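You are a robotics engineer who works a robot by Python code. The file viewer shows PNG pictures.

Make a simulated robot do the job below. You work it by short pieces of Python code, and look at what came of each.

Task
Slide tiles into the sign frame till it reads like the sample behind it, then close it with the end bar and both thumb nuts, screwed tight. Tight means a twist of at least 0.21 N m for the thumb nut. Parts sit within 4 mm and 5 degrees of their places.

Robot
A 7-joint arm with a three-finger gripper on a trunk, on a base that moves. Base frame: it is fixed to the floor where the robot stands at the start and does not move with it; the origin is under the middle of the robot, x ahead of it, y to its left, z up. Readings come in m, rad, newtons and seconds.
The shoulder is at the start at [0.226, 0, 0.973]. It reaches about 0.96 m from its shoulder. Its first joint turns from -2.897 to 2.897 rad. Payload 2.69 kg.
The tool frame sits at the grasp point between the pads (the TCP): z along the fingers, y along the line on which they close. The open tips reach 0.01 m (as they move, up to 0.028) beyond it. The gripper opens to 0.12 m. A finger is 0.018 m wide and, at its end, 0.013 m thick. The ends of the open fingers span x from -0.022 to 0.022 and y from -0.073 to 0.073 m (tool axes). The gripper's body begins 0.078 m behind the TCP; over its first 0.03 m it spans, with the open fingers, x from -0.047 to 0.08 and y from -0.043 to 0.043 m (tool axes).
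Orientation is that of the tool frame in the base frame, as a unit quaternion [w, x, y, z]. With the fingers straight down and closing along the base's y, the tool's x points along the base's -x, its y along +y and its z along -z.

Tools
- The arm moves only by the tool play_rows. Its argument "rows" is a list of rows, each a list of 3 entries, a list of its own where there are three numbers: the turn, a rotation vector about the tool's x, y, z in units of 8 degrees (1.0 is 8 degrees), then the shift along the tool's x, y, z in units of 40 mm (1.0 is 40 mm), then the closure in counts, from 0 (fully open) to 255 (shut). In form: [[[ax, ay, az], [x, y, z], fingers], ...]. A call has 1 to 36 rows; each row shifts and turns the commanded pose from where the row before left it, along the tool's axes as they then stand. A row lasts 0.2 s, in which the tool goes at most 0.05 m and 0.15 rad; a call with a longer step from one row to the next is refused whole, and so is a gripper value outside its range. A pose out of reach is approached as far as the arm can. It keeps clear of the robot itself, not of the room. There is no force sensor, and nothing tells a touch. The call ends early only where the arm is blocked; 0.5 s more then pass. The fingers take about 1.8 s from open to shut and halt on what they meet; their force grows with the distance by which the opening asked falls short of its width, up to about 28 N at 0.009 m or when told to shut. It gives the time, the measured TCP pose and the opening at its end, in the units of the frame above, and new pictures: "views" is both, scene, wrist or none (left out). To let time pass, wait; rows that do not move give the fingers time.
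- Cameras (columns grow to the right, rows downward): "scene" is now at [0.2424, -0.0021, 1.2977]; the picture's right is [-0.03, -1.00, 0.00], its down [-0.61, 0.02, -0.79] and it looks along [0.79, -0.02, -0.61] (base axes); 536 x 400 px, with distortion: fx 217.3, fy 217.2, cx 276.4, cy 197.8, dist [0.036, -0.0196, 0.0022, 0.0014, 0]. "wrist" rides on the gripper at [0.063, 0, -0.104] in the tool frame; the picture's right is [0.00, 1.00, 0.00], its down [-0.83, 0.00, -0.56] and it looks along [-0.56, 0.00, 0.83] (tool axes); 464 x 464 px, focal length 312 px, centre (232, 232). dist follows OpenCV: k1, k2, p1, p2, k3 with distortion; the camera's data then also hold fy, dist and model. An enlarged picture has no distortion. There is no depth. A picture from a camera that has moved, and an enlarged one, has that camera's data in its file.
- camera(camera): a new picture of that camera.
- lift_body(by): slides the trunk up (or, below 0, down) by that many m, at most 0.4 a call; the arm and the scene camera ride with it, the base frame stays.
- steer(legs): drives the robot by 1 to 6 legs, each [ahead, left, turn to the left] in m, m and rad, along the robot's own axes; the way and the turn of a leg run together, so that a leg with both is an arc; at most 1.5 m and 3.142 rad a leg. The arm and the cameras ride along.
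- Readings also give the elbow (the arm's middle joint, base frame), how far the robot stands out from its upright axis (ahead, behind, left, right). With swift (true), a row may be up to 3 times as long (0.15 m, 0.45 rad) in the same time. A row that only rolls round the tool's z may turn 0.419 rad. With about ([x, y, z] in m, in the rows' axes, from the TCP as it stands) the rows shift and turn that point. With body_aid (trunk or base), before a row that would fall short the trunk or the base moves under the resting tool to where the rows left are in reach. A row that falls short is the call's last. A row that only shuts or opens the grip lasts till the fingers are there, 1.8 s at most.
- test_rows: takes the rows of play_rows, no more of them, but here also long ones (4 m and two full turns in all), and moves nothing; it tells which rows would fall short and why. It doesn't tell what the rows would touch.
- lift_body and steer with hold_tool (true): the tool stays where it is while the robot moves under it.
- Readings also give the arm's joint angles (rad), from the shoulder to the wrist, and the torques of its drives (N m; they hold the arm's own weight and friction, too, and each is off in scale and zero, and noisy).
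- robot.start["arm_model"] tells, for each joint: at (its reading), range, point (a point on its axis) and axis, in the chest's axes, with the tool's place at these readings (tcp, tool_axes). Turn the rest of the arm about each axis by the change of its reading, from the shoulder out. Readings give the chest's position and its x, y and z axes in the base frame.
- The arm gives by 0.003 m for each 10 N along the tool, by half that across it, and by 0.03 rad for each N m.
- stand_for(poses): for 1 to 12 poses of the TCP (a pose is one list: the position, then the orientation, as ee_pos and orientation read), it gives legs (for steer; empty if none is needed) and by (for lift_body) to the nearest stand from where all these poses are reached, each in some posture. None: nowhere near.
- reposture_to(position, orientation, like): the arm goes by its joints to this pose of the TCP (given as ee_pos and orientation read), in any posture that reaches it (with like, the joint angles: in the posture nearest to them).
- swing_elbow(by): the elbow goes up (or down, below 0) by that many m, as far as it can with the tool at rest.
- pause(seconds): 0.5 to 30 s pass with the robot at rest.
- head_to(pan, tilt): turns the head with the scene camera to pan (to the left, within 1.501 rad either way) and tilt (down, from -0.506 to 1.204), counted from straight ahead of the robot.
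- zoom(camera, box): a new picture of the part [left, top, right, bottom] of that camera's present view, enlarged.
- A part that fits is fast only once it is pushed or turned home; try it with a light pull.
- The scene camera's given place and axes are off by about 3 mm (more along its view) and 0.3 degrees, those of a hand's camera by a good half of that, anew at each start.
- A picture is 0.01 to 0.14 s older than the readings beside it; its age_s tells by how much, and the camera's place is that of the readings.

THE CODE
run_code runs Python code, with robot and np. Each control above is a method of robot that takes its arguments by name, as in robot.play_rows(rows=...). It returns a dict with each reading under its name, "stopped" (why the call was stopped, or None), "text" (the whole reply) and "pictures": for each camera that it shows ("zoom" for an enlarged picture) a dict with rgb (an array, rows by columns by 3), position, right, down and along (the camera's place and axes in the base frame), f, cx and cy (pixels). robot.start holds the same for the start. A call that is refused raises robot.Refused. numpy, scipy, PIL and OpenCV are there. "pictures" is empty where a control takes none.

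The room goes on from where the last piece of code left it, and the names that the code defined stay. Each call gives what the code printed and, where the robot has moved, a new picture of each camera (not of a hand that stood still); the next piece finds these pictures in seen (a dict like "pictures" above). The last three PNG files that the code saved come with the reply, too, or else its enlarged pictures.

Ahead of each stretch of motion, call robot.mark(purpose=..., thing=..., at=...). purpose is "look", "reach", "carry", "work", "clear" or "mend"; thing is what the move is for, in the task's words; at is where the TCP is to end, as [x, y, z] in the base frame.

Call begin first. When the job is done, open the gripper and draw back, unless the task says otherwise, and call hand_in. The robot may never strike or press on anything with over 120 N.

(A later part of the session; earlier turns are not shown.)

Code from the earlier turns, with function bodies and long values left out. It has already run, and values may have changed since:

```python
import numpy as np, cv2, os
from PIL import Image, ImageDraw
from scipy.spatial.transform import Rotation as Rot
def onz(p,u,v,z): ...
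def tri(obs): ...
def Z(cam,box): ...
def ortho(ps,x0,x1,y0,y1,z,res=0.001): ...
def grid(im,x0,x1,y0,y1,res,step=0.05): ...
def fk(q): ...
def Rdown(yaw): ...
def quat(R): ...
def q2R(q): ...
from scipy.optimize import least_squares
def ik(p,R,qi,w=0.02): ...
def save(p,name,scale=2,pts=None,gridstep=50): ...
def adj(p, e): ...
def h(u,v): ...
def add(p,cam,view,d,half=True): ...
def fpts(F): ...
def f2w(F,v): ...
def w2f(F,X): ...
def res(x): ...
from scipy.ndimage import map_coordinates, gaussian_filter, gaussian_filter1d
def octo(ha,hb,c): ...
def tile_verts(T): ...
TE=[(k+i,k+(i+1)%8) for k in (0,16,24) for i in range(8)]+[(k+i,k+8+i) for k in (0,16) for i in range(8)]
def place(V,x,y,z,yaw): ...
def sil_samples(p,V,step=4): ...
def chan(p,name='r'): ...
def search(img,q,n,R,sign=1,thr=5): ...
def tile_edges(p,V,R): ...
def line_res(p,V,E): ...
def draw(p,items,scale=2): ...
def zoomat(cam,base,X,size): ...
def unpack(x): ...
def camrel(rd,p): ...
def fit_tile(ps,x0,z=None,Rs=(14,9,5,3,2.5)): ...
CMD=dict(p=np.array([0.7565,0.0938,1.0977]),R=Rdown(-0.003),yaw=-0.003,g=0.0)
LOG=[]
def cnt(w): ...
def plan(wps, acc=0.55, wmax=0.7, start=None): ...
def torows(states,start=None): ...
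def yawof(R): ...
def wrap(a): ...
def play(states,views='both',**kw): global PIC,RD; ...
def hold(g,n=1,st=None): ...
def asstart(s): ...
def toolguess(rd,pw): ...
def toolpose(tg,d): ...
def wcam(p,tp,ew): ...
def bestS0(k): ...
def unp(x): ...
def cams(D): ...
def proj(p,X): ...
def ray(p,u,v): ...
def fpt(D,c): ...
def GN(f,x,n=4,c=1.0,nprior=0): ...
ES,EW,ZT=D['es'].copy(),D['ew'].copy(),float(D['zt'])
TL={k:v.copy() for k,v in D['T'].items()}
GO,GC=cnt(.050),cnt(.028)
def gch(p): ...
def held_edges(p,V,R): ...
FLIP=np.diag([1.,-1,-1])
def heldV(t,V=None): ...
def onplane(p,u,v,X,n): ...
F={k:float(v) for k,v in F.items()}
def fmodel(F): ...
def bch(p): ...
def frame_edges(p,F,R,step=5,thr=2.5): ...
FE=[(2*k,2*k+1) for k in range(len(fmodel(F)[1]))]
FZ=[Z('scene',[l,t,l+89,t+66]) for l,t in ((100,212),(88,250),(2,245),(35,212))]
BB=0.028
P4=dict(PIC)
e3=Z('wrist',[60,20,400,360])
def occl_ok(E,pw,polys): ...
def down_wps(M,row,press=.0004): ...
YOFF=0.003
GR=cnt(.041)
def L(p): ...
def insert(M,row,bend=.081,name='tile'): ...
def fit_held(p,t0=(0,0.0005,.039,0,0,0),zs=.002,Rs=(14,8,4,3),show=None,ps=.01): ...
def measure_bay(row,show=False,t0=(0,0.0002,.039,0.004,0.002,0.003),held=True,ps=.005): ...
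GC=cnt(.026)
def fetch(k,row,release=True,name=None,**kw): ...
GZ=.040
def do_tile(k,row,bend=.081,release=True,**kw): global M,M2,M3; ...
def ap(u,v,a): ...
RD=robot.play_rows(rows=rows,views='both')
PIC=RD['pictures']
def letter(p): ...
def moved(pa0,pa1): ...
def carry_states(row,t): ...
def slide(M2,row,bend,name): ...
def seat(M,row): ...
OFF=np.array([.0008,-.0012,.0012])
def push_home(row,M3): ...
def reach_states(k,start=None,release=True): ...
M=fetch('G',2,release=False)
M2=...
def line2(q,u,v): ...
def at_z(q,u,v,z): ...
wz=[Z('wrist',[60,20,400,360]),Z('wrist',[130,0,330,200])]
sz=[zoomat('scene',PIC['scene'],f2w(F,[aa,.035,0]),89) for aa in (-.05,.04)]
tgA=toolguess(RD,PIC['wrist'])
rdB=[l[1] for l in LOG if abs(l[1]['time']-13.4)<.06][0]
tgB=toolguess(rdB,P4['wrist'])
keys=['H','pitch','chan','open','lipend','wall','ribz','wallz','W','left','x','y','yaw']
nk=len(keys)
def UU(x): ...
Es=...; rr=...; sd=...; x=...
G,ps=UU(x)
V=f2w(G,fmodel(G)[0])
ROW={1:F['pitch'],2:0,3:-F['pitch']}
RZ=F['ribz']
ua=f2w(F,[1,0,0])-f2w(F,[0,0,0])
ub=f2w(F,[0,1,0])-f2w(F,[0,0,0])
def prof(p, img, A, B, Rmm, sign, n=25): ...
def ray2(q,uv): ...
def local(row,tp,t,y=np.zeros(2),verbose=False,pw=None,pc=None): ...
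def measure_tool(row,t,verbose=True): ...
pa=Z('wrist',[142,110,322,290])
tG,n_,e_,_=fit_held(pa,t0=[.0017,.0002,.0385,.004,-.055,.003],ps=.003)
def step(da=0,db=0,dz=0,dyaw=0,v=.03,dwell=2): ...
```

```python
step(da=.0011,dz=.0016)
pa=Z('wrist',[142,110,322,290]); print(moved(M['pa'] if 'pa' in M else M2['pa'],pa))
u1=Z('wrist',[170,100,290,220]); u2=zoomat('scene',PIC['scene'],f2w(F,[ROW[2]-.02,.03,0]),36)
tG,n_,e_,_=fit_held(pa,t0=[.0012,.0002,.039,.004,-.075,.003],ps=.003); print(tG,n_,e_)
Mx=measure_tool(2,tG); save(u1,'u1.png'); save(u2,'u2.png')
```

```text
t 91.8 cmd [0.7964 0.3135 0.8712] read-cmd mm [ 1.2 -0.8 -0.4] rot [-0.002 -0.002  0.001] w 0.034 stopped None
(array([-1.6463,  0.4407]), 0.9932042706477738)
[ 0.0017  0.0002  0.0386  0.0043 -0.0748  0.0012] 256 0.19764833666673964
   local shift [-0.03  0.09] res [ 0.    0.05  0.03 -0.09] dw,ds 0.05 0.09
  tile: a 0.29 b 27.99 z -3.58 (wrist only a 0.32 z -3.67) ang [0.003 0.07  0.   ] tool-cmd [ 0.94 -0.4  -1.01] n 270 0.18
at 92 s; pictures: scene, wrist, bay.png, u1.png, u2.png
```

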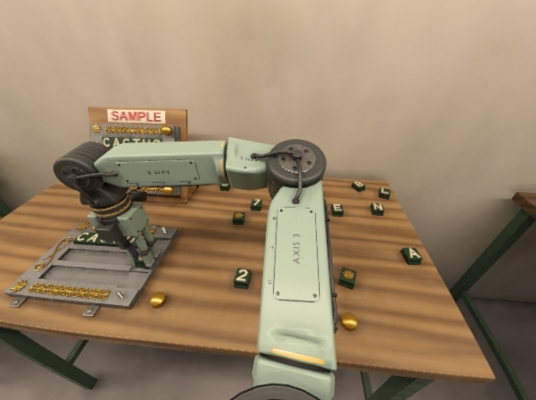

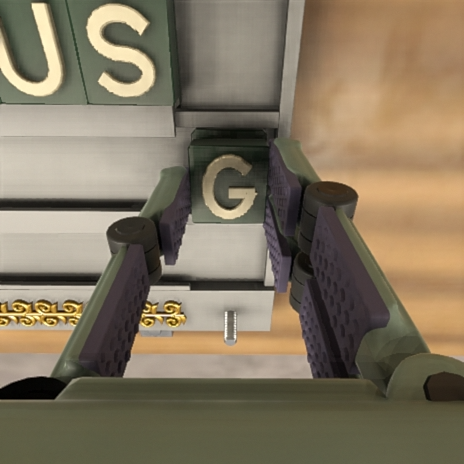

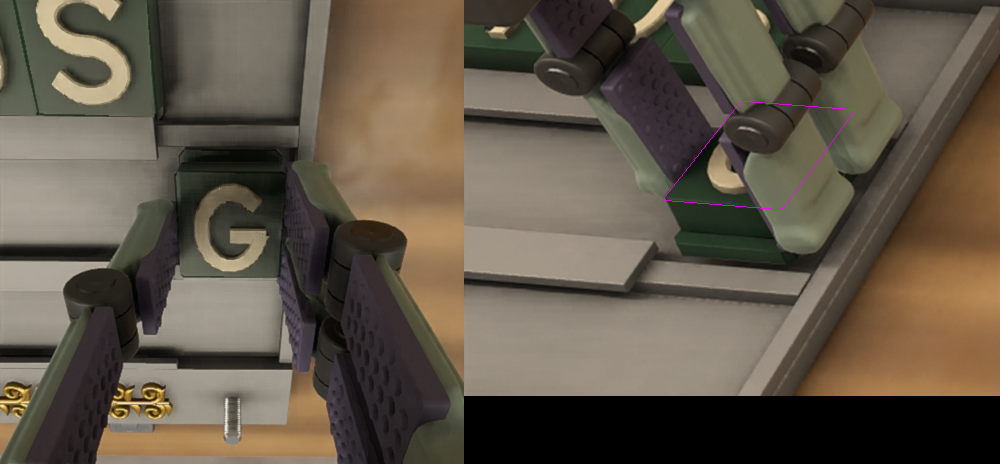

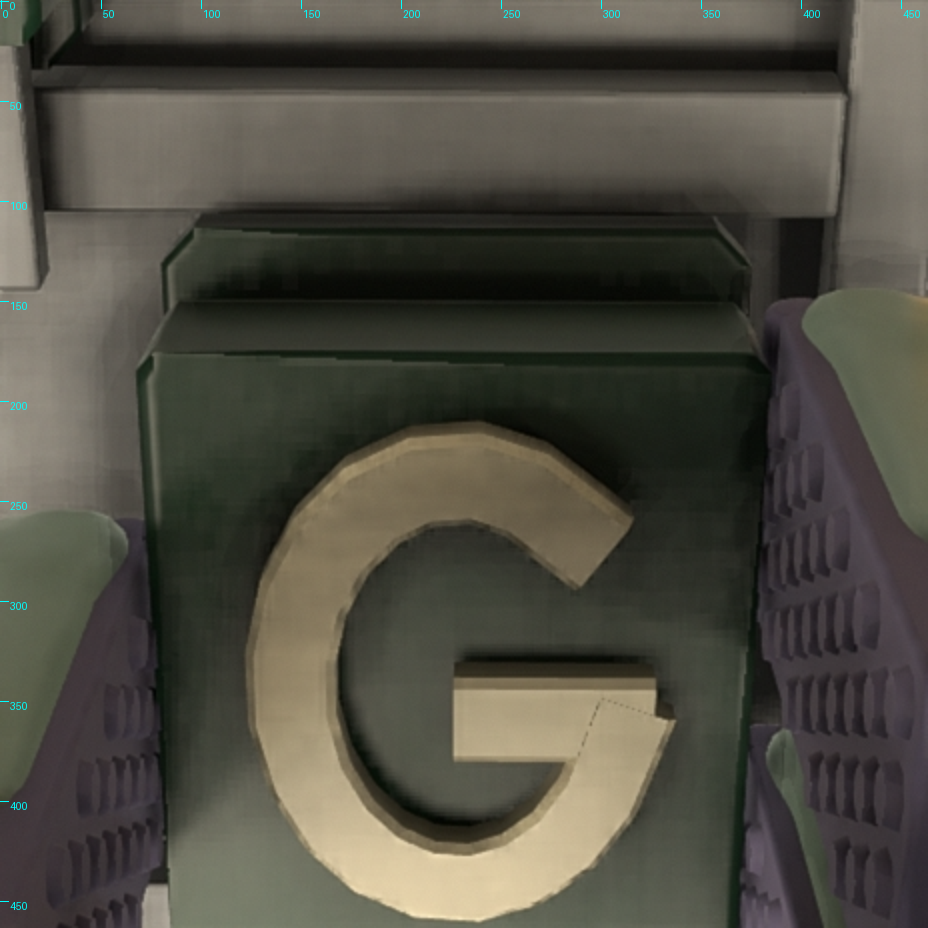

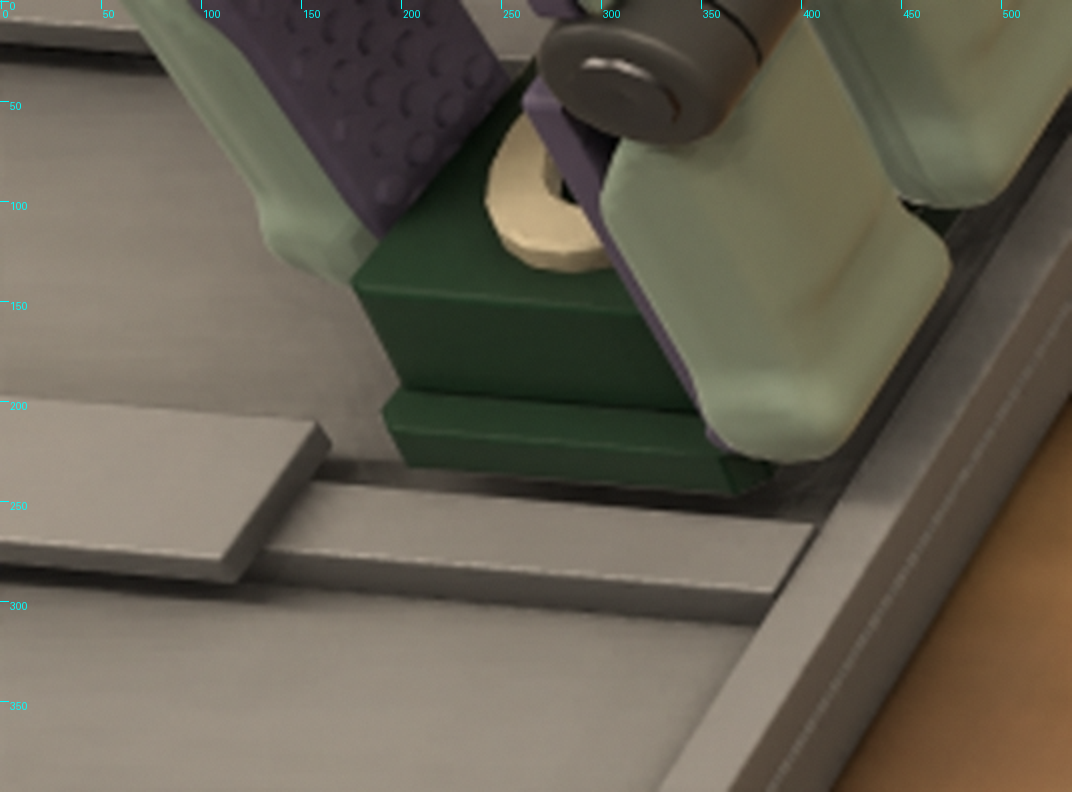

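```python
st=plan([dict(p=CMD['p']+[0,0,-.0050],v=.02)]); st+=hold(GC,2,st[-1])
play(st); Mx=measure_tool(2,tG)
assert Mx['c'][2]<-.0060
play(hold(cnt(.038),2)+hold(GC,2))
pa=Z('wrist',[142,110,322,290])
Mx=measure_bay(2,t0=[.0016,.0002,.040,.003,.002,.003],ps=.003); Mx=measure_tool(2,Mx['t'])
```

```text
t 92.7 cmd [0.7964 0.3135 0.8662] read-cmd mm [ 0.6 -0.2  1. ] rot [-0.002 -0.004  0.001] w 0.034 stopped None
   local shift [ 0.08 -0.28] res [ 0.    0.06  0.02 -0.1 ] dw,ds -0.15 0.11
  tile: a 0.38 b 28.02 z -7.49 (wrist only a 0.30 z -7.21) ang [0.003 0.068 0.001] tool-cmd [ 0.83 -0.39  0.44] n 278 0.23
t 94.3 cmd [0.7964 0.3135 0.8662] read-cmd mm [ 0.4 -1.1  1.5] rot [-0.002 -0.004  0.001] w 0.034 stopped None
tile vs bay mm: a 0.39 b 27.90 z -9.32 ang [ 0.001 -0.009 -0.002] in hand [ 1.75  0.22 39.74] [0.002 0.002 0.004] tool-cmd(abz) [ 0.86 -0.46 -0.56] [-0.002 -0.007  0.003] (197, 0.28) (279, 0.22) (362, 0.16) (27, 0.48)
   local shift [0.19 0.18] res [ 0.    0.03 -0.03 -0.  ] dw,ds -0.14 0.09
  tile: a 0.57 b 27.91 z -9.15 (wrist only a 0.38 z -9.33) ang [ 0.001 -0.009 -0.002] tool-cmd [ 0.84 -0.44 -0.56] n 280 0.22
at 94 s; pictures: scene, wrist, bay.png
```

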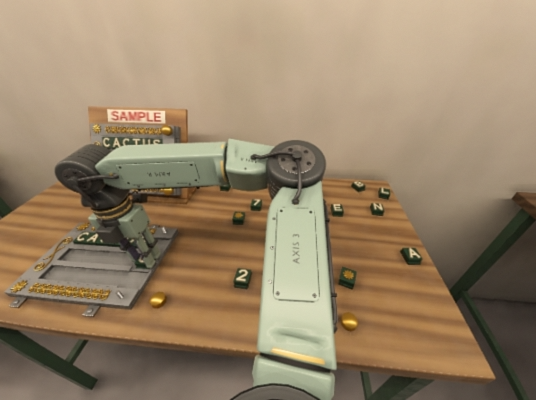

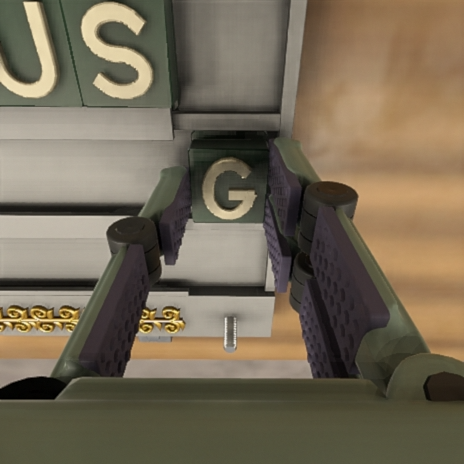

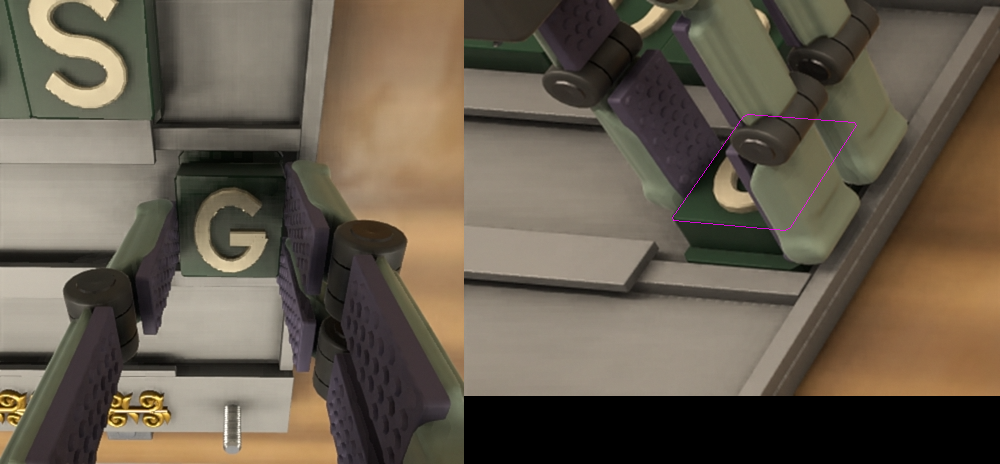

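```python
FL=-.0091
def slide(M2,row,bend,name):
    c=M2['c']; offz=M2['tp'][0][2]-CMD['p'][2]; dz=-max(0,.0008-offz)
    tgt=CMD['p']+ub*(bend-c[1])+ua*(.0003-(c[0]-ROW[row])*.9)+[0,0,dz]
    robot.mark(purpose='work',thing=name,at=L(tgt))
    w=[dict(p=CMD['p']+ub*.004+[0,0,dz],v=.04,r=.001)] if dz<-.0003 else []
    st=plan(w+[dict(p=tgt,yaw=CMD['yaw']-M2['ang'][2]*.7,v=.05)])
    play(st); M3=measure_tool(row,M2['t'])
    return M3,abs(M3['c'][1]-bend)<.0045
HB={1:-.0005,2:-.0002,3:.0006}; HOFF=[np.array([.0012,-.0008,.0003])]
def carry_states(row,t):
    hover=-.0008 if row==2 else .0030
    off=np.median(HOFF[-3:],axis=0); loc=np.array([ROW[row]-t[0]+HB[row],BB,hover+t[2]])-off
    tgt=f2w(F,loc); zc=0.903; yaw=F['yaw']-np.pi-.002; via=f2w(F,loc*[1,0,0]+[0,-.05,0])
    S=plan([dict(p=np.r_[CMD['p'][:2],zc],r=.03,v=.2),dict(p=np.r_[via[:2],zc],yaw=yaw,r=.04),dict(p=np.r_[tgt[:2],zc-.003],r=.018,v=.16),dict(p=tgt,v=.08)])
    return S+hold(S[-1][4],2,S[-1])
WIN={1:(-.0002,.0012,.0005),2:(-.00028,.00028,0.),3:(-.0012,.0002,-.0005)}
def seat(M,row):
    t=M['t']; M0=M=measure_tool(row,t); sg={1:1,2:0,3:-1}[row]; last=None
    for it in range(7):
        c=M['c']; a=c[0]-ROW[row]; z=c[2]; lo,hi,aim=WIN[row]
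        dyaw=-M['ang'][2]*.8 if abs(M['ang'][2])>.007 else 0; db=(BB-c[1])*.8 if abs(BB-c[1])>.003 else 0
        square=abs(M['ang'][2])<.011
        if sg and z>-.0006:       # still above the tall rail
            if abs(a)<.00025 and square and z<.0035: break
            if sg*a>.00025: step(da=HB[row]-a,db=db,dz=min(0,.0022-z),dyaw=dyaw)
            else: step(db=db,dz=-.0017-z,dyaw=dyaw,da=sg*max(0,-sg*a-.0003))
        elif lo<=a<=hi and square and z<.0003: break
        else:
            e=aim-a
            if sg and sg*e>0: e+=sg*.0003
            elif last is not None and np.sign(e)==np.sign(last[0]) and abs(a-last[1])<.3*abs(last[0]): e+=np.sign(e)*.0002
            step(da=e,db=db,dz=.0015 if z<RZ+.0003 else min(0,-.0016-z) if z>-.0008 else 0,dyaw=dyaw); last=(e,a)
        M=measure_tool(row,t)
    else: return M,False
    step(dz=min(FL-z-.0005,F['z']+FL+t[2]-.0009-CMD['p'][2]),v=.02,dwell=2); M2=measure_tool(row,t); mv,cc=moved(M0['pa'],M2['pa']); print('  moved in grip px',mv.round(2),round(cc,3))
    ok=M2['c'][2]<FL+.0007 and M2['cw'][2]<FL+.0008 and np.abs(mv).max()<1.5 and np.abs(M2['ang'][:2]).max()<.016
    return M2,ok
M3,ok=slide(Mx,2,.081,'tile G'); print(ok)
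if ok:
    CMD['R']=Rot.from_rotvec([0,-.004,0]).as_matrix()@CMD['R']
    M=fetch('A2',2); Mt=measure_tool(2,M['t'])
```

```text
t 95.9 cmd [0.8031 0.3661 0.8648] read-cmd mm [ 1.2 -0.9  2.1] rot [-0.002 -0.004 -0.001] w 0.034 stopped None
  tile: a 0.40 b 80.25 z -9.32 (wrist only a 0.40 z -9.32) ang [ 0.001 -0.009 -0.003] tool-cmd [ 1.07 -1.18  0.81] n 324 0.19
True
t 96.7 cmd [0.8031 0.3661 0.866 ] read-cmd mm [ 2.4 -0.7 -0.3] rot [-0.002  0.002 -0.001] w 0.0406 stopped None
t 102.1 cmd [ 0.7934 -0.3671  0.858 ] read-cmd mm [-1.  -1.7  1.4] rot [-0.002  0.008 -0.003] w 0.0338 stopped None
in hand [0.0011 0.0002 0.0398 0.0046 0.0037 0.0031] 219 0.39
t 106.5 cmd [0.7965 0.3136 0.8739] read-cmd mm [ 0.6 -2.   1.7] rot [ 0.     0.004 -0.002] w 0.0338 stopped None
tile vs bay mm: a -1.17 b 26.89 z -2.01 ang [ 0.006 -0.001 -0.004] in hand [ 0.84  0.09 40.22] [0.006 0.004 0.003] tool-cmd(abz) [ 0.55 -1.81 -0.49] [-0.     0.003  0.002] (226, 0.47) (247, 0.15) (380, 0.17) (53, 0.88)
   local shift [0.25 0.65] res [-0.   -0.02  0.04 -0.02] dw,ds -0.06 0.08
  tile: a -0.87 b 26.88 z -1.27 (wrist only a -1.11 z -1.92) ang [ 0.006 -0.002 -0.003] tool-cmd [ 0.6  -1.81 -0.39] n 249 0.14
at 107 s; pictures: scene, wrist, bay.png
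```

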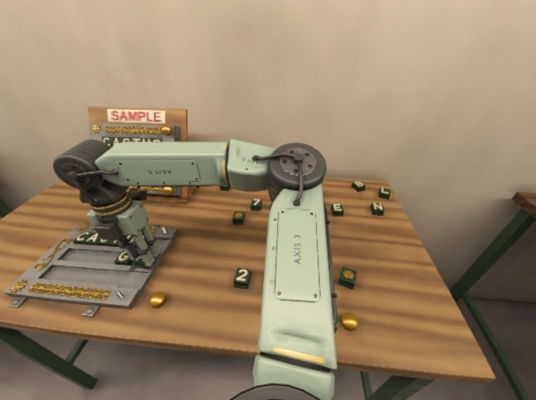

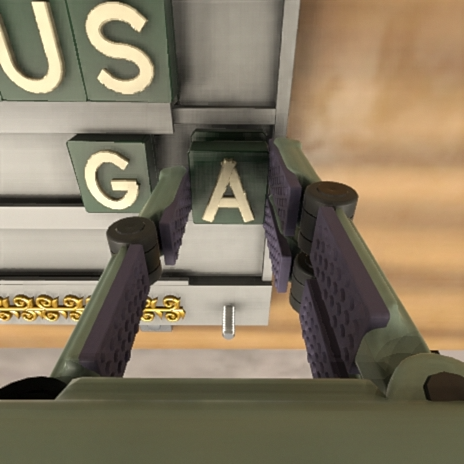

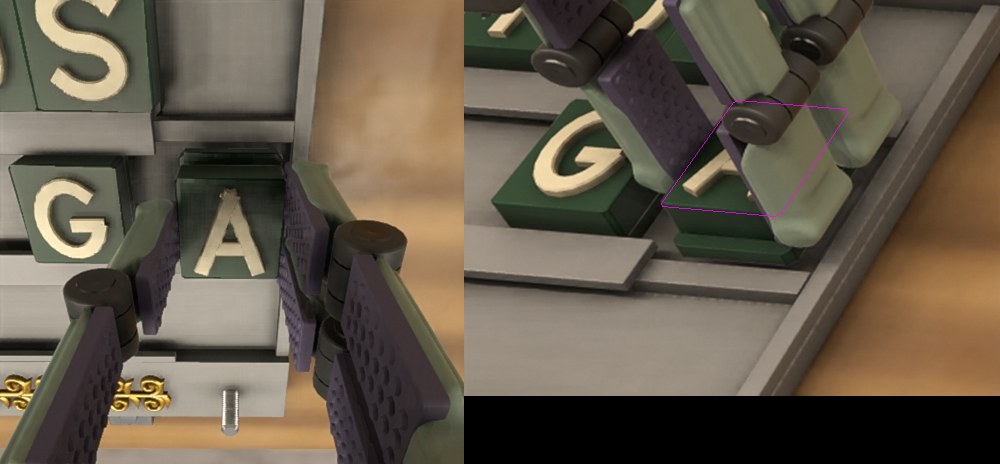

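```python
M2,ok=seat(M,2); print(ok)
if ok: M3,ok=slide(M2,2,.081,'tile A'); print(ok)
```

```text
local shift [0.24 0.65] res [-0.   -0.02  0.03 -0.02] dw,ds -0.06 0.08
  tile: a -0.87 b 26.88 z -1.27 (wrist only a -1.11 z -1.91) ang [ 0.006 -0.002 -0.003] tool-cmd [ 0.61 -1.82 -0.39] n 246 0.14
t 107.3 cmd [0.7974 0.3135 0.8739] read-cmd mm [ 0.5 -2.5  1.5] rot [ 0.     0.004 -0.002] w 0.0338 stopped None
   local shift [-0.34  1.42] res [-0.   -0.03  0.04 -0.01] dw,ds 0.74 0.07
  tile: a -0.32 b 27.12 z -0.90 (wrist only a 0.01 z -2.32) ang [ 0.004 -0.002 -0.003] tool-cmd [ 0.84 -1.53 -0.8 ] n 244 0.22
t 108.0 cmd [0.7977 0.3135 0.8739] read-cmd mm [ 0.2 -2.5  1.6] rot [ 0.     0.004 -0.   ] w 0.0338 stopped None
   local shift [0.35 0.44] res [-0.   -0.02  0.04 -0.02] dw,ds -0.23 0.07
  tile: a 0.43 b 27.16 z -1.37 (wrist only a 0.08 z -1.81) ang [ 0.005 -0.002 -0.003] tool-cmd [ 0.59 -1.51 -0.29] n 255 0.21
t 108.7 cmd [0.7973 0.3135 0.8739] read-cmd mm [ 0.6 -2.5  1.6] rot [ 0.     0.004 -0.   ] w 0.0338 stopped None
   local shift [0.35 0.43] res [-0.   -0.03  0.04 -0.01] dw,ds -0.23 0.07
  tile: a 0.41 b 27.15 z -1.40 (wrist only a 0.06 z -1.82) ang [ 0.005 -0.002 -0.003] tool-cmd [ 1.   -1.52 -0.3 ] n 255 0.21
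t 109.4 cmd [0.7967 0.3136 0.8739] read-cmd mm [ 1.2 -2.6  1.6] rot [ 0.     0.004 -0.   ] w 0.0338 stopped None
   local shift [0.36 0.43] res [-0.   -0.02  0.04 -0.01] dw,ds -0.24 0.06
  tile: a 0.42 b 27.15 z -1.39 (wrist only a 0.06 z -1.83) ang [ 0.005 -0.002 -0.003] tool-cmd [ 1.61 -1.51 -0.31] n 261 0.22
t 110.1 cmd [0.796  0.3137 0.8739] read-cmd mm [ 1.7 -0.1  0.8] rot [ 0.     0.004 -0.   ] w 0.0338 stopped None
   local shift [0.09 0.83] res [-0.   -0.03  0.04 -0.01] dw,ds 0.15 0.07
  tile: a -0.92 b 28.10 z -1.36 (wrist only a -1.01 z -2.19) ang [ 0.004 -0.001 -0.003] tool-cmd [ 1.19 -0.54 -0.67] n 237 0.17
t 110.8 cmd [0.7969 0.3136 0.8739] read-cmd mm [ 1.2 -1.8 -0.1] rot [ 0.     0.004 -0.002] w 0.0338 stopped None
   local shift [0.23 0.81] res [-0.   -0.04  0.04 -0.  ] dw,ds None 0.08
  tile: a 0.35 b 27.14 z -1.71 (wrist only a 0.11 z -2.53) ang [ 0.005 -0.001 -0.003] tool-cmd [ 1.4  -1.55 -1.01] n 246 0.18
t 111.5 cmd [0.7966 0.3136 0.8739] read-cmd mm [ 1.1 -2.8  0.5] rot [ 0.     0.004 -0.   ] w 0.0338 stopped None
   local shift [0.06 0.87] res [-0.   -0.03  0.04 -0.01] dw,ds 0.19 0.07
  tile: a -0.76 b 27.08 z -0.82 (wrist only a -0.82 z -1.69) ang [ 0.005 -0.002 -0.003] tool-cmd [ 0.78 -1.6  -0.17] n 250 0.19
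False
at 112 s; pictures: scene, wrist, bay.png
```

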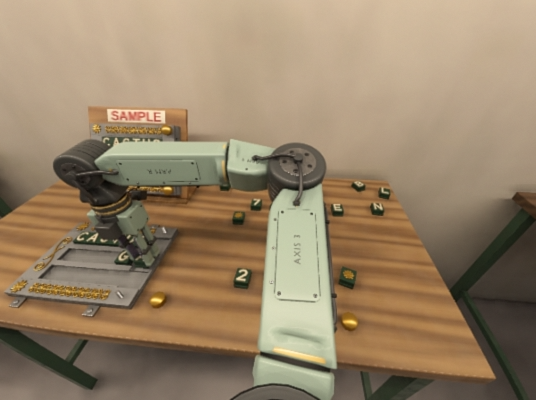

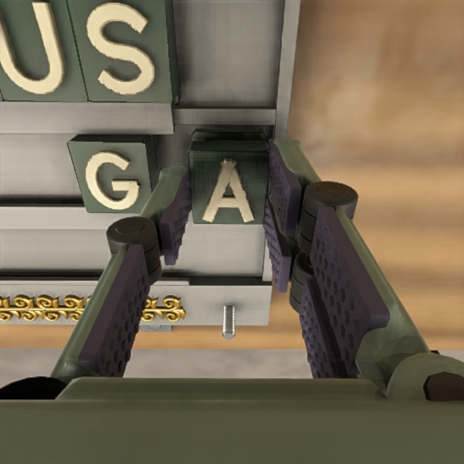

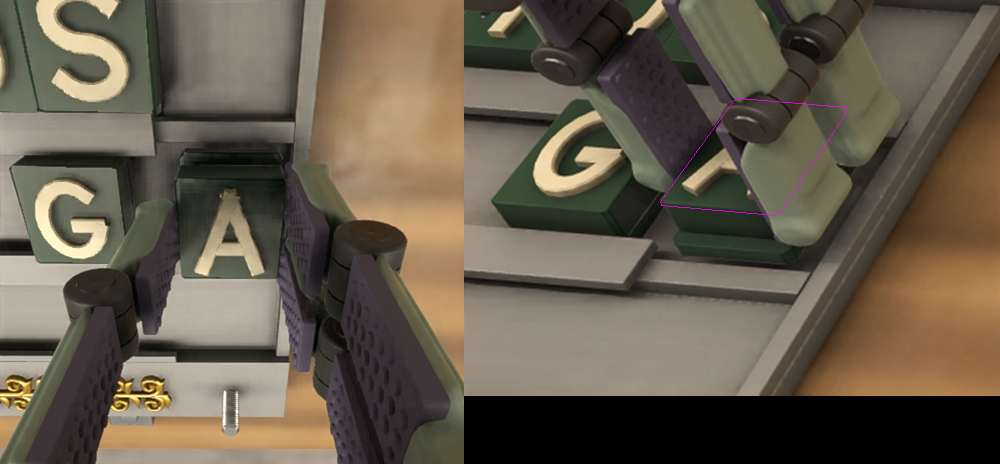

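```python
prev=None
for c_,rd in LOG[-9:]:
    q=np.array(rd['joint angles']); print(rd['time'],(w2f(F,c_['p'])*1e3).round(2),q,None if prev is None else ((q-prev)*1e3).round(0),rd['joint torques'],rd['chest position'],rd['trunk travel left (down, up)']); prev=q
P_,R_,pts_,axs_=fk(q); tipc=P_+R_[:,2]*.04
Rb=Rot.from_euler('z',.007).as_matrix()
for i in range(7):
    v=Rb@np.cross(axs_[i],tipc-pts_[i])*1.534; print(i+1,np.round([v@ua,v@ub,v[2]],2))
allq=np.array([rd['joint angles'] for _,rd in LOG])
for stp in (2*np.pi/4096,2*np.pi/2048,2*np.pi/8192): print(stp,np.abs(np.exp(2j*np.pi*allq/stp).mean(0)).round(2))
```

```text
102.1 [  82.46 -646.61   22.8 ] [ 1.641  1.778 -1.442  1.682 -1.349  1.681  0.089] None [0.4, 16.7, 9.28, -0.72, 0.18, -0.12, -0.07] [0.3267, -0.0016, 0.9712] [-0.55, 0.064]
106.5 [-2.45 28.8  38.7 ] [ 0.23   1.894 -1.471  1.794 -1.23   1.592  1.709] [-1411.   116.   -29.   112.   119.   -89.  1620.] [-0.07, 14.59, 8.9, -1.89, 0.07, -0.23, -0.08] [0.3275, -0.0017, 0.9737] [-0.55, 0.064]
107.3 [-1.59 28.8  38.7 ] [ 0.23   1.894 -1.471  1.791 -1.23   1.593  1.705] [ 0.  0.  0. -3.  0.  1. -4.] [0.4, 15.94, 9.36, -1.85, 0.23, 0.05, -0.07] [0.3275, -0.0017, 0.9737] [-0.55, 0.064]
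108.0 [-1.26 28.8  38.7 ] [ 0.23   1.894 -1.471  1.791 -1.23   1.593  1.705] [0. 0. 0. 0. 0. 0. 0.] [0.41, 15.76, 9.2, -1.87, 0.15, -0.06, -0.09] [0.3275, -0.0017, 0.9737] [-0.55, 0.064]
108.7 [-1.69 28.8  38.7 ] [ 0.23   1.894 -1.471  1.791 -1.23   1.593  1.705] [0. 0. 0. 0. 0. 0. 0.] [0.43, 15.34, 8.95, -1.75, 0.14, -0.05, -0.07] [0.3275, -0.0017, 0.9737] [-0.55, 0.064]
109.4 [-2.3 28.8 38.7] [ 0.23   1.894 -1.471  1.791 -1.23   1.593  1.705] [0. 0. 0. 0. 0. 0. 0.] [0.28, 15.39, 9.32, -1.84, 0.12, -0.06, -0.07] [0.3275, -0.0017, 0.9737] [-0.55, 0.064]
110.1 [-2.92 28.8  38.7 ] [ 0.227  1.894 -1.473  1.791 -1.23   1.592  1.709] [-3.  0. -2.  0.  0. -1.  4.] [0.42, 15.7, 9.36, -1.64, 0.13, -0.12, -0.08] [0.3275, -0.0017, 0.9737] [-0.55, 0.064]
110.8 [-2.01 28.8  38.7 ] [ 0.23   1.894 -1.473  1.791 -1.23   1.592  1.705] [ 3.  0.  0.  0.  0.  0. -4.] [0.25, 15.41, 9.16, -1.67, 0.13, -0.05, -0.09] [0.3275, -0.0017, 0.9737] [-0.55, 0.064]
111.5 [-2.35 28.8  38.7 ] [ 0.23   1.895 -1.471  1.792 -1.229  1.592  1.707] [0. 1. 2. 1. 1. 0. 2.] [0.48, 15.39, 9.19, -1.84, 0.14, -0.01, -0.07] [0.3275, -0.0017, 0.9737] [-0.55, 0.064]
1 [ 0.56 -0.49  0.  ]
2 [ 0.21 -0.02  0.44]
3 [-0.16  0.36  0.57]
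4 [-0.49 -0.16 -0.18]
5 [-0.42 -0.06  0.  ]
6 [ 0.06 -0.42 -0.  ]
7 [-0.  0.  0.]
0.0015339807878856412 [0.37 0.13 0.26 0.21 0.23 0.17 0.08]
0.0030679615757712823 [0.38 0.1  0.1  0.19 0.13 0.12 0.02]
0.0007669903939428206 [0.35 0.19 0.05 0.07 0.14 0.14 0.12]
at 112 s; pictures: none, as the robot has not moved
```

```python
CMD['th']=0.
def Rt_(yaw,th): return Rdown(yaw)@Rot.from_rotvec([0,-th,0]).as_matrix()
def plan(wps,acc=0.55,wmax=0.70,start=None):
    st=start or CMD
    N=[dict(p=np.array(st['p'],float),yaw=st['yaw'],g=st['g'],th=st['th'],v=.24,r=0)]
    for w in wps:
        n=dict(N[-1]); n.update(v=.24,r=0); n.update(w); n['p']=np.array(n['p'],float); N.append(n)
    X=[np.r_[n['p'],n['yaw'],n['g'],n['th']] for n in N]
    S=[X[0]];V=[N[1]['v']]
    for i in range(1,len(N)):
        L_=np.linalg.norm(X[i][:3]-X[i-1][:3]); rr=N[i]['r'] if i<len(N)-1 else 0
        if rr>0:
            L2=np.linalg.norm(X[i+1][:3]-X[i][:3]); rem=np.linalg.norm(X[i][:3]-S[-1][:3])
            A=X[i]+(X[i-1]-X[i])*min(rr,rem)/L_; B=X[i]+(X[i+1]-X[i])*min(rr/L2,0.5 if N[i+1]['r']>0 else 1)
        else: A=X[i]
        s0=S[-1]
        for t in np.linspace(0,1,61)[1:]: S.append(s0+(A-s0)*t);V.append(N[i]['v'])
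        if rr>0:
            for t in np.linspace(0,1,31)[1:]: S.append((1-t)**2*A+2*t*(1-t)*X[i]+t*t*B);V.append(N[i]['v']*(1-t)+N[i+1]['v']*t)
        elif i<len(N)-1: V[-1]=0.01
    S=np.array(S);V=np.array(V); dp=np.linalg.norm(np.diff(S[:,:3],axis=0),axis=1); dy=np.hypot(np.diff(S[:,3]),np.diff(S[:,5]))
    ds=np.maximum(dp,dy*.24/wmax)+1e-9; V[1:]=np.minimum(.24,V[1:]*ds/(dp+1e-9)); V[0]=V[-1]=0.01
    for i in range(1,len(V)): V[i]=min(V[i],np.sqrt(V[i-1]**2+2*acc*ds[i-1]))
    for i in range(len(V)-2,-1,-1): V[i]=min(V[i],np.sqrt(V[i+1]**2+2*acc*ds[i]))
    t=np.r_[0,np.cumsum(2*ds/(V[1:]+V[:-1]))]; n=max(1,int(np.ceil(t[-1]/.2)))
    return [np.array([np.interp(a,t,S[:,k]) for k in range(6)]) for a in np.linspace(0,t[-1],n+1)[1:]]
def torows(states,start=None):
    st=start or CMD; p,R=st['p'].copy(),st['R'].copy(); rows=[]
    for s in states:
        R2=Rt_(s[3],s[5])
        rows.append([[float(a) for a in Rot.from_matrix(R.T@R2).as_rotvec()/np.radians(8)],[float(a) for a in R.T@(s[:3]-p)/.04],int(round(s[4]))]); p,R=s[:3].copy(),R2
    return rows
def asstart(s): return dict(p=s[:3].copy(),yaw=s[3],R=Rt_(s[3],s[5]),g=s[4],th=s[5])
def cur(): return np.r_[CMD['p'],CMD['yaw'],CMD['g'],CMD['th']]
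def hold(g,n=1,st=None):
    s=(cur() if st is None else st).copy(); s[4]=g
    return [s.copy() for _ in range(n)]
def play(states,views='both',**kw):
    global RD,PIC
    for i in range(0,len(states),36):
        part=states[i:i+36]
        RD=robot.play_rows(rows=torows(part),views=views if i+36>=len(states) else 'none',**kw)
        CMD.update(asstart(part[-1]))
        e=Rot.from_matrix(q2R(RD['orientation'])@CMD['R'].T).as_rotvec(); LOG.append((dict(CMD),RD))
        print('t',RD['time'],'cmd',CMD['p'],'read-cmd mm',((np.array(RD['ee_pos'])-CMD['p'])*1000).round(1),'rot',e.round(3),'w',RD['gripper_width'],'stopped',RD['stopped'])
        if RD['pictures']: PIC=RD['pictures']
        if RD['stopped']: print(RD['text']); raise RuntimeError('stopped')
    return RD
TH={2:.085,3:-.05}; SG={2:1,3:-1}
def edge_tool(t,sg): return heldV(t,np.array([[sg*.022,0,0]]))[0]
def seat(M,row):
    t=M['t']; M0=measure_tool(row,t); sg=SG[row]; th=TH[row]; e=edge_tool(t,sg)
    E0=w2f(F,M0['tp'][0]+M0['tp'][1]@e)+.8*(M0['c']-M0['cw'])-[ROW[row],0,0]; a0=sg*E0[0]; Ec=CMD['p']+CMD['R']@e
    print('  low edge',(E0*1e3).round(2))
    yaw=CMD['yaw']-(M0['ang'][2]*.8 if abs(M0['ang'][2])>.005 else 0); db=(BB-E0[1])*.8 if abs(BB-E0[1])>.002 else 0
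    def S(a,z,th_): return np.r_[Ec+ua*sg*(a-a0)+ub*db+[0,0,z-E0[2]]-Rt_(yaw,th_)@e,yaw,CMD['g'],th_]
    top=RZ if row==2 else 0; zin=top-.0025; a1=min(a0,.0214); st=[]
    assert E0[2]>top+.0003 or a0<.0222
    if a0>.0218: st+=[S(a1,E0[2],CMD['th'])]*2
    st+=[S(a1,(E0[2]+zin)/2,(CMD['th']+th)/2),S(a1,zin,th),S((a1+.0234)/2,zin-.0002,th),S(.0234,zin-.0003,th),S(.0234,zin-.0004,th)]
    zm=-.0083
    if row==3: st+=[S(.0234,(zin+zm)/2,th)]
    zf=min(FL-.0008,E0[2]+(F['z']+FL+t[2]-.0009)-(Ec[2]+e[2]))
    st+=[S(.0234,zm,th*.7),S(.0231,FL-.0002,th*.3),S(.0226,zf,0)]; st+=[st[-1]]*2
    play(st); M2=measure_tool(row,t); mv,cc=moved(M0['pa'],M2['pa']); print('  moved in grip px',mv.round(2),round(cc,3))
    ok=M2['c'][2]<FL+.0007 and M2['cw'][2]<FL+.0008 and np.abs(mv).max()<1.8 and np.abs(M2['ang'][:2]).max()<.016
    return M2,ok
M2,ok=seat(M,2); print(ok)
```

```text
local shift [0.06 0.87] res [-0.   -0.03  0.03 -0.  ] dw,ds 0.18 0.07
  tile: a -0.76 b 27.08 z -0.82 (wrist only a -0.82 z -1.69) ang [ 0.005 -0.002 -0.003] tool-cmd [ 0.77 -1.6  -0.17] n 248 0.18
  low edge [21.23 27.02 -0.95]
t 113.6 cmd [0.798  0.3134 0.865 ] read-cmd mm [-0.6 -1.5  1.3] rot [-0.004  0.006 -0.   ] w 0.0338 stopped None
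   local shift [0.27 0.7 ] res [-0.   -0.05  0.03  0.02] dw,ds -0.07 0.1
  tile: a 0.35 b 27.92 z -9.10 (wrist only a 0.08 z -9.80) ang [ 0.002  0.001 -0.001] tool-cmd [ 0.42 -0.64  0.67] n 234 0.19
  moved in grip px [0.07 0.03] 0.999
True
at 114 s; pictures: scene, wrist, bay.png
```

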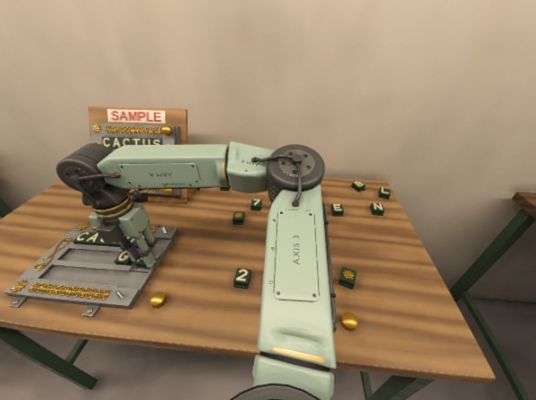

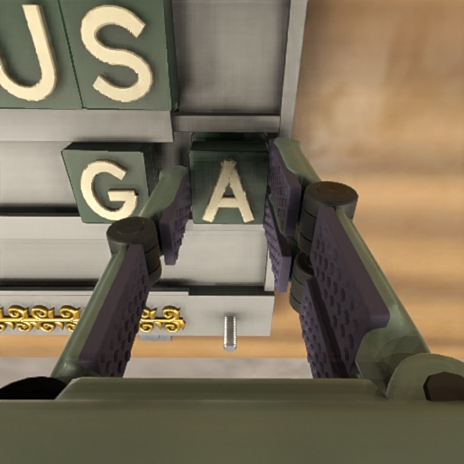

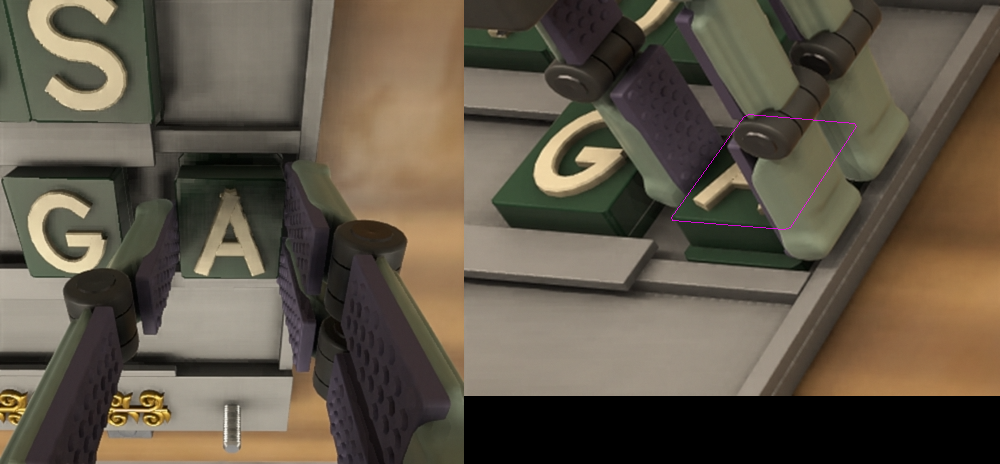

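```python
def reach_states(k,start=None,release=True):
    st=start or CMD; x,y,a=TL[k]; g=np.array([x,y,ZT+GZ])-OFF; zc=.898; yaw=a-np.pi-YOFF
    s0=np.r_[st['p']+[0,0,.0012*release],st['yaw'],GR if release else st['g'],st['th']]; pre=hold(GR,1,s0) if release else []
    up=np.r_[st['p'][:2],zc]-(0 if release else ub*.02)
    S=plan([dict(p=up,r=.022,v=.18),dict(p=np.r_[g[:2],zc],yaw=yaw,g=GO,th=0,r=.022),dict(p=g,v=.10)],start=asstart(s0))
    return pre,S+hold(GO,1,S[-1])+hold(GC,2,S[-1])
def carry_states(row,t):
    sg=SG[row]; th=TH[row]; top=RZ if row==2 else 0; yaw=F['yaw']-np.pi-.001
    off=np.median(HOFF[-3:],axis=0); tgt=f2w(F,np.array([ROW[row]+sg*.0208,BB,top+.003])-off)-Rt_(yaw,th)@edge_tool(t,sg)
    zc=0.903; via=tgt-ub*.078
    S=plan([dict(p=np.r_[CMD['p'][:2],zc],r=.03,v=.2),dict(p=np.r_[via[:2],zc],yaw=yaw,th=th,r=.04),dict(p=np.r_[tgt[:2],zc-.003],r=.018,v=.16),dict(p=tgt,v=.08)])
    return S+hold(S[-1][4],1,S[-1])
HOFF=[np.array([.0007,-.0014,-.0002])]; OFF=np.array([.0001,-.0012,.0012])
M3,ok=slide(M2,2,.081,'tile A'); print(ok)
if ok:
    M=fetch('R',2)
    if M: M2,ok=seat(M,2); print(ok)
```

```text
t 115.3 cmd [0.8048 0.3661 0.8648] read-cmd mm [ 1.3 -1.3  1.7] rot [-0.006  0.006 -0.001] w 0.0338 stopped None
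  tile: a 0.12 b 79.73 z -9.65 (wrist only a 0.12 z -9.65) ang [ 0.001 -0.    -0.002] tool-cmd [ 0.42 -1.86  0.95] n 293 0.21
True
t 115.9 cmd [0.8048 0.3661 0.866 ] read-cmd mm [ 0.2 -1.6 -0. ] rot [-0.006  0.006 -0.001] w 0.0402 stopped None
t 120.3 cmd [ 1.0926 -0.0641  0.858 ] read-cmd mm [ 0.5 -1.2  1.8] rot [ 0.002  0.006 -0.002] w 0.0339 stopped None
in hand [-0.0021  0.0002  0.0397  0.0021  0.0028  0.0034] 229 0.32
t 123.8 cmd [0.8027 0.3137 0.876 ] read-cmd mm [ 0.3  0.5 -0.5] rot [-0.001  0.003  0.001] w 0.0339 stopped None
tile vs bay mm: a -0.89 b 29.31 z 1.65 ang [-0.001  0.085 -0.002] in hand [-2.05  0.22 39.48] [ 0.002 -0.001  0.003] tool-cmd(abz) [ 0.79 -0.01  0.07] [-0.004 -0.001  0.003] (220, 0.39) (231, 0.17) (375, 0.23) (50, 0.63)
   local shift [ 0.09 -0.1 ] res [-0.   -0.07  0.11 -0.02] dw,ds -0.13 0.04
  tile: a -0.97 b 29.26 z 1.20 (wrist only a -1.06 z 1.30) ang [-0.001  0.087 -0.002] tool-cmd [ 0.68 -0.08 -0.29] n 229 0.15
  low edge [20.93 29.21 -0.68]
t 125.9 cmd [0.801  0.314  0.8647] read-cmd mm [ 0.6 -2.4  1.9] rot [-0.002  0.004  0.003] w 0.0339 stopped None
   local shift [ 0.07 -0.14] res [-0.   -0.06  0.04  0.02] dw,ds -0.11 0.07
  tile: a 0.43 b 28.08 z -9.32 (wrist only a 0.35 z -9.18) ang [-0.     0.004 -0.001] tool-cmd [ 0.6  -1.29  0.81] n 246 0.19
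  moved in grip px [ 0.59 -0.72] 0.983
True
at 126 s; pictures: scene, wrist, bay.png
```

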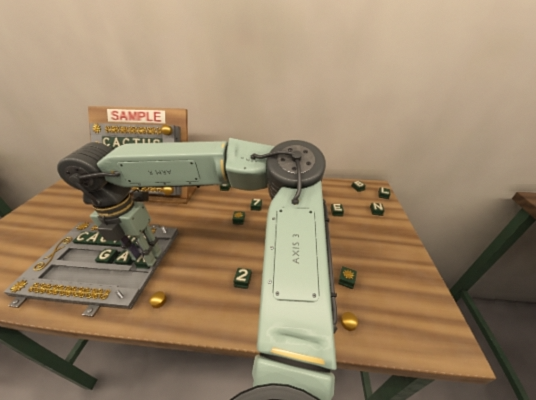

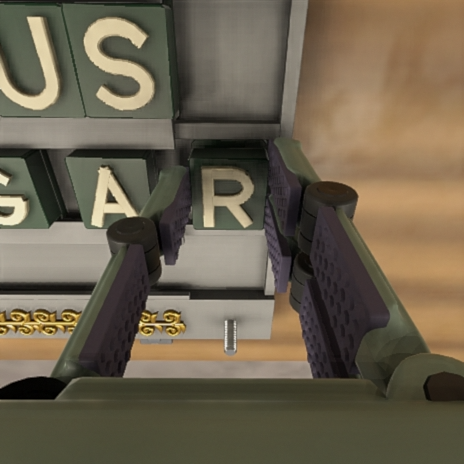

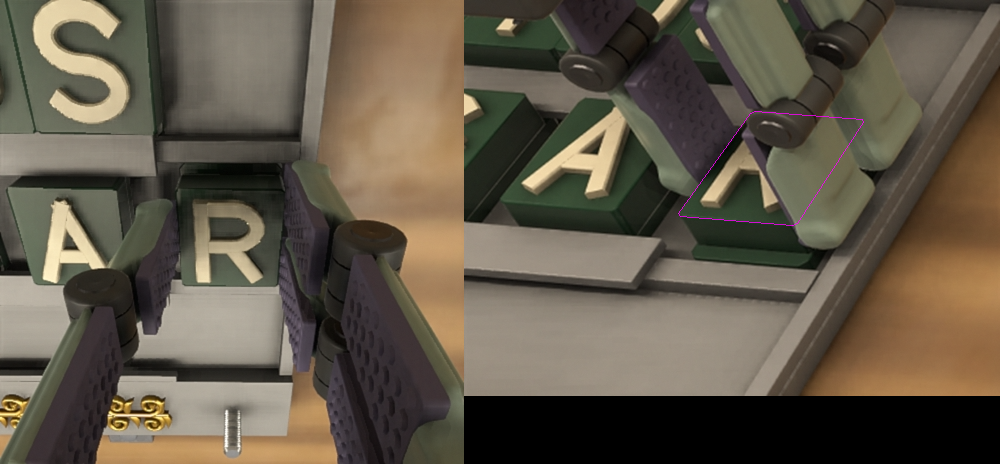

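```python
M3,ok=slide(M2,2,.081,'tile R'); print(ok)
if ok:
    M=fetch('D',2)
    if M: M2,ok=seat(M,2); print(ok)
```

```text
t 127.5 cmd [0.8077 0.3664 0.8647] read-cmd mm [-0.7 -1.3  2.3] rot [-0.004  0.004 -0.   ] w 0.0339 stopped None
  tile: a -0.42 b 80.87 z -8.76 (wrist only a -0.42 z -8.76) ang [-0.003  0.003 -0.004] tool-cmd [-0.14 -1.32  1.23] n 281 0.2
True
t 128.2 cmd [0.8077 0.3664 0.8659] read-cmd mm [-0.2 -1.6  1.5] rot [-0.004  0.002 -0.   ] w 0.0402 stopped None
t 131.9 cmd [ 0.7391 -0.0045  0.858 ] read-cmd mm [ 1.5 -1.2 -0. ] rot [0.006 0.006 0.004] w 0.0341 stopped None
in hand [-0.      0.0002  0.0392 -0.0025  0.0014  0.0016] 242 0.2
t 134.5 cmd [0.8004 0.3133 0.8756] read-cmd mm [-0.9 -0.   0.5] rot [ 0.004 -0.001  0.   ] w 0.0341 stopped None
tile vs bay mm: a -3.13 b 29.63 z 0.52 ang [ 0.005  0.081 -0.002] in hand [-0.24  0.21 39.52] [0.003 0.002 0.004] tool-cmd(abz) [-1.06  0.75 -0.5 ] [ 0.002 -0.002  0.003] (257, 0.36) (262, 0.17) (369, 0.21) (37, 0.59)
   local shift [0.2  0.33] res [-0.   -0.06  0.11 -0.03] dw,ds -0.08 -0.05
  tile: a -2.99 b 29.60 z 0.70 (wrist only a -3.20 z 0.37) ang [ 0.006  0.082 -0.002] tool-cmd [-1.1   0.72 -0.65] n 262 0.17
  low edge [18.89 29.57 -1.17]
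t 136.6 cmd [0.8007 0.3133 0.8647] read-cmd mm [-2.2 -1.5  2. ] rot [0.003 0.01  0.003] w 0.0341 stopped None
   local shift [0.17 0.36] res [-0.   -0.04  0.05 -0.01] dw,ds -0.07 0.08
  tile: a 0.33 b 28.24 z -9.08 (wrist only a 0.15 z -9.45) ang [ 0.004  0.007 -0.   ] tool-cmd [-0.97 -0.6   0.55] n 248 0.19
  moved in grip px [0.09 0.05] 0.967
True
at 137 s; pictures: scene, wrist, bay.png
```

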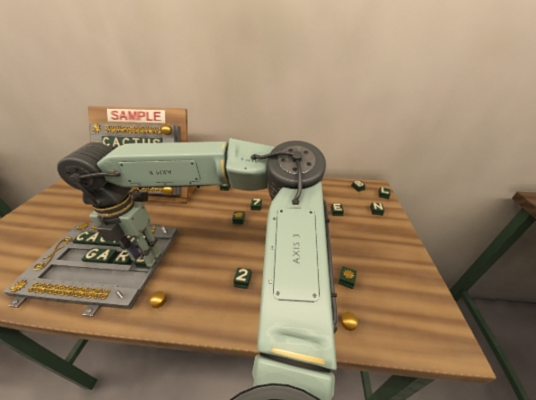

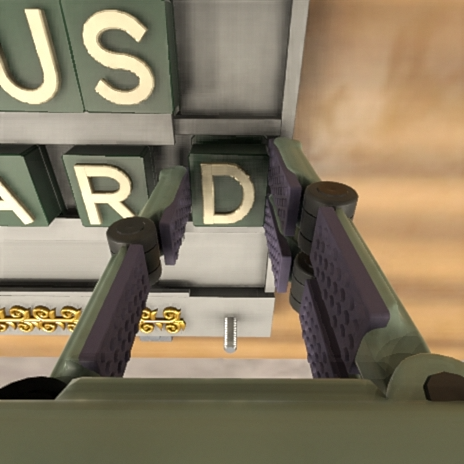

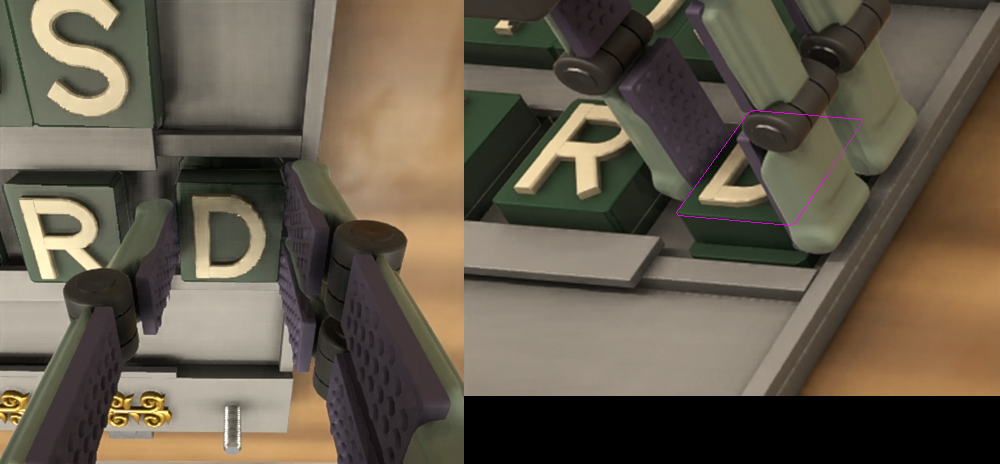

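```python
M3,ok=slide(M2,2,.081,'tile D'); print(ok)
if ok:
    M=fetch('E',2)
    if M: M2,ok=seat(M,2); print(ok)
```

```text
t 138.2 cmd [0.8075 0.3656 0.8645] read-cmd mm [-1.2 -2.2  3.3] rot [0.001 0.012 0.002] w 0.0341 stopped None
  tile: a 0.28 b 78.59 z -9.05 (wrist only a 0.28 z -9.05) ang [ 0.002  0.008 -0.002] tool-cmd [-0.84 -2.9   1.2 ] n 282 0.2
True
t 138.9 cmd [0.8075 0.3656 0.8657] read-cmd mm [ 2.3 -2.4  2.9] rot [0.    0.004 0.   ] w 0.0406 stopped None
t 143.8 cmd [ 0.9793 -0.2217  0.858 ] read-cmd mm [ 0.1 -1.   1. ] rot [ 0.002  0.006 -0.002] w 0.0343 stopped None
in hand [-0.0019  0.0002  0.0387  0.0034  0.0026  0.0056] 231 0.29
t 147.4 cmd [0.8022 0.3124 0.875 ] read-cmd mm [-0.  -2.2  1.5] rot [0.001 0.005 0.   ] w 0.0343 stopped None
tile vs bay mm: a -1.72 b 26.97 z 2.04 ang [ 0.001  0.09  -0.002] in hand [-1.98  0.23 38.7 ] [ 0.002 -0.001  0.005] tool-cmd(abz) [ 0.29 -1.11  0.6 ] [0.    0.003 0.003] (264, 0.4) (253, 0.15) (363, 0.24) (50, 0.6)
   local shift [ 0.01 -0.23] res [-0.   -0.08  0.13 -0.02] dw,ds -0.1 0.03
  tile: a -1.84 b 26.95 z 1.57 (wrist only a -1.85 z 1.80) ang [ 0.002  0.091 -0.003] tool-cmd [ 0.21 -1.14  0.36] n 229 0.15
  low edge [20.07 26.89 -0.37]
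t 149.6 cmd [0.8014 0.3125 0.8639] read-cmd mm [-0.8 -1.4  2. ] rot [0.004 0.006 0.003] w 0.0343 stopped None
   local shift [ 0.05 -0.23] res [-0.   -0.03  0.05 -0.02] dw,ds -0.13 0.07
  tile: a 0.39 b 27.28 z -9.18 (wrist only a 0.34 z -8.94) ang [ 0.002  0.008 -0.002] tool-cmd [ 0.04 -0.81  1.04] n 238 0.17
  moved in grip px [ 0.64 -0.64] 0.979
True
at 150 s; pictures: scene, wrist, bay.png
```

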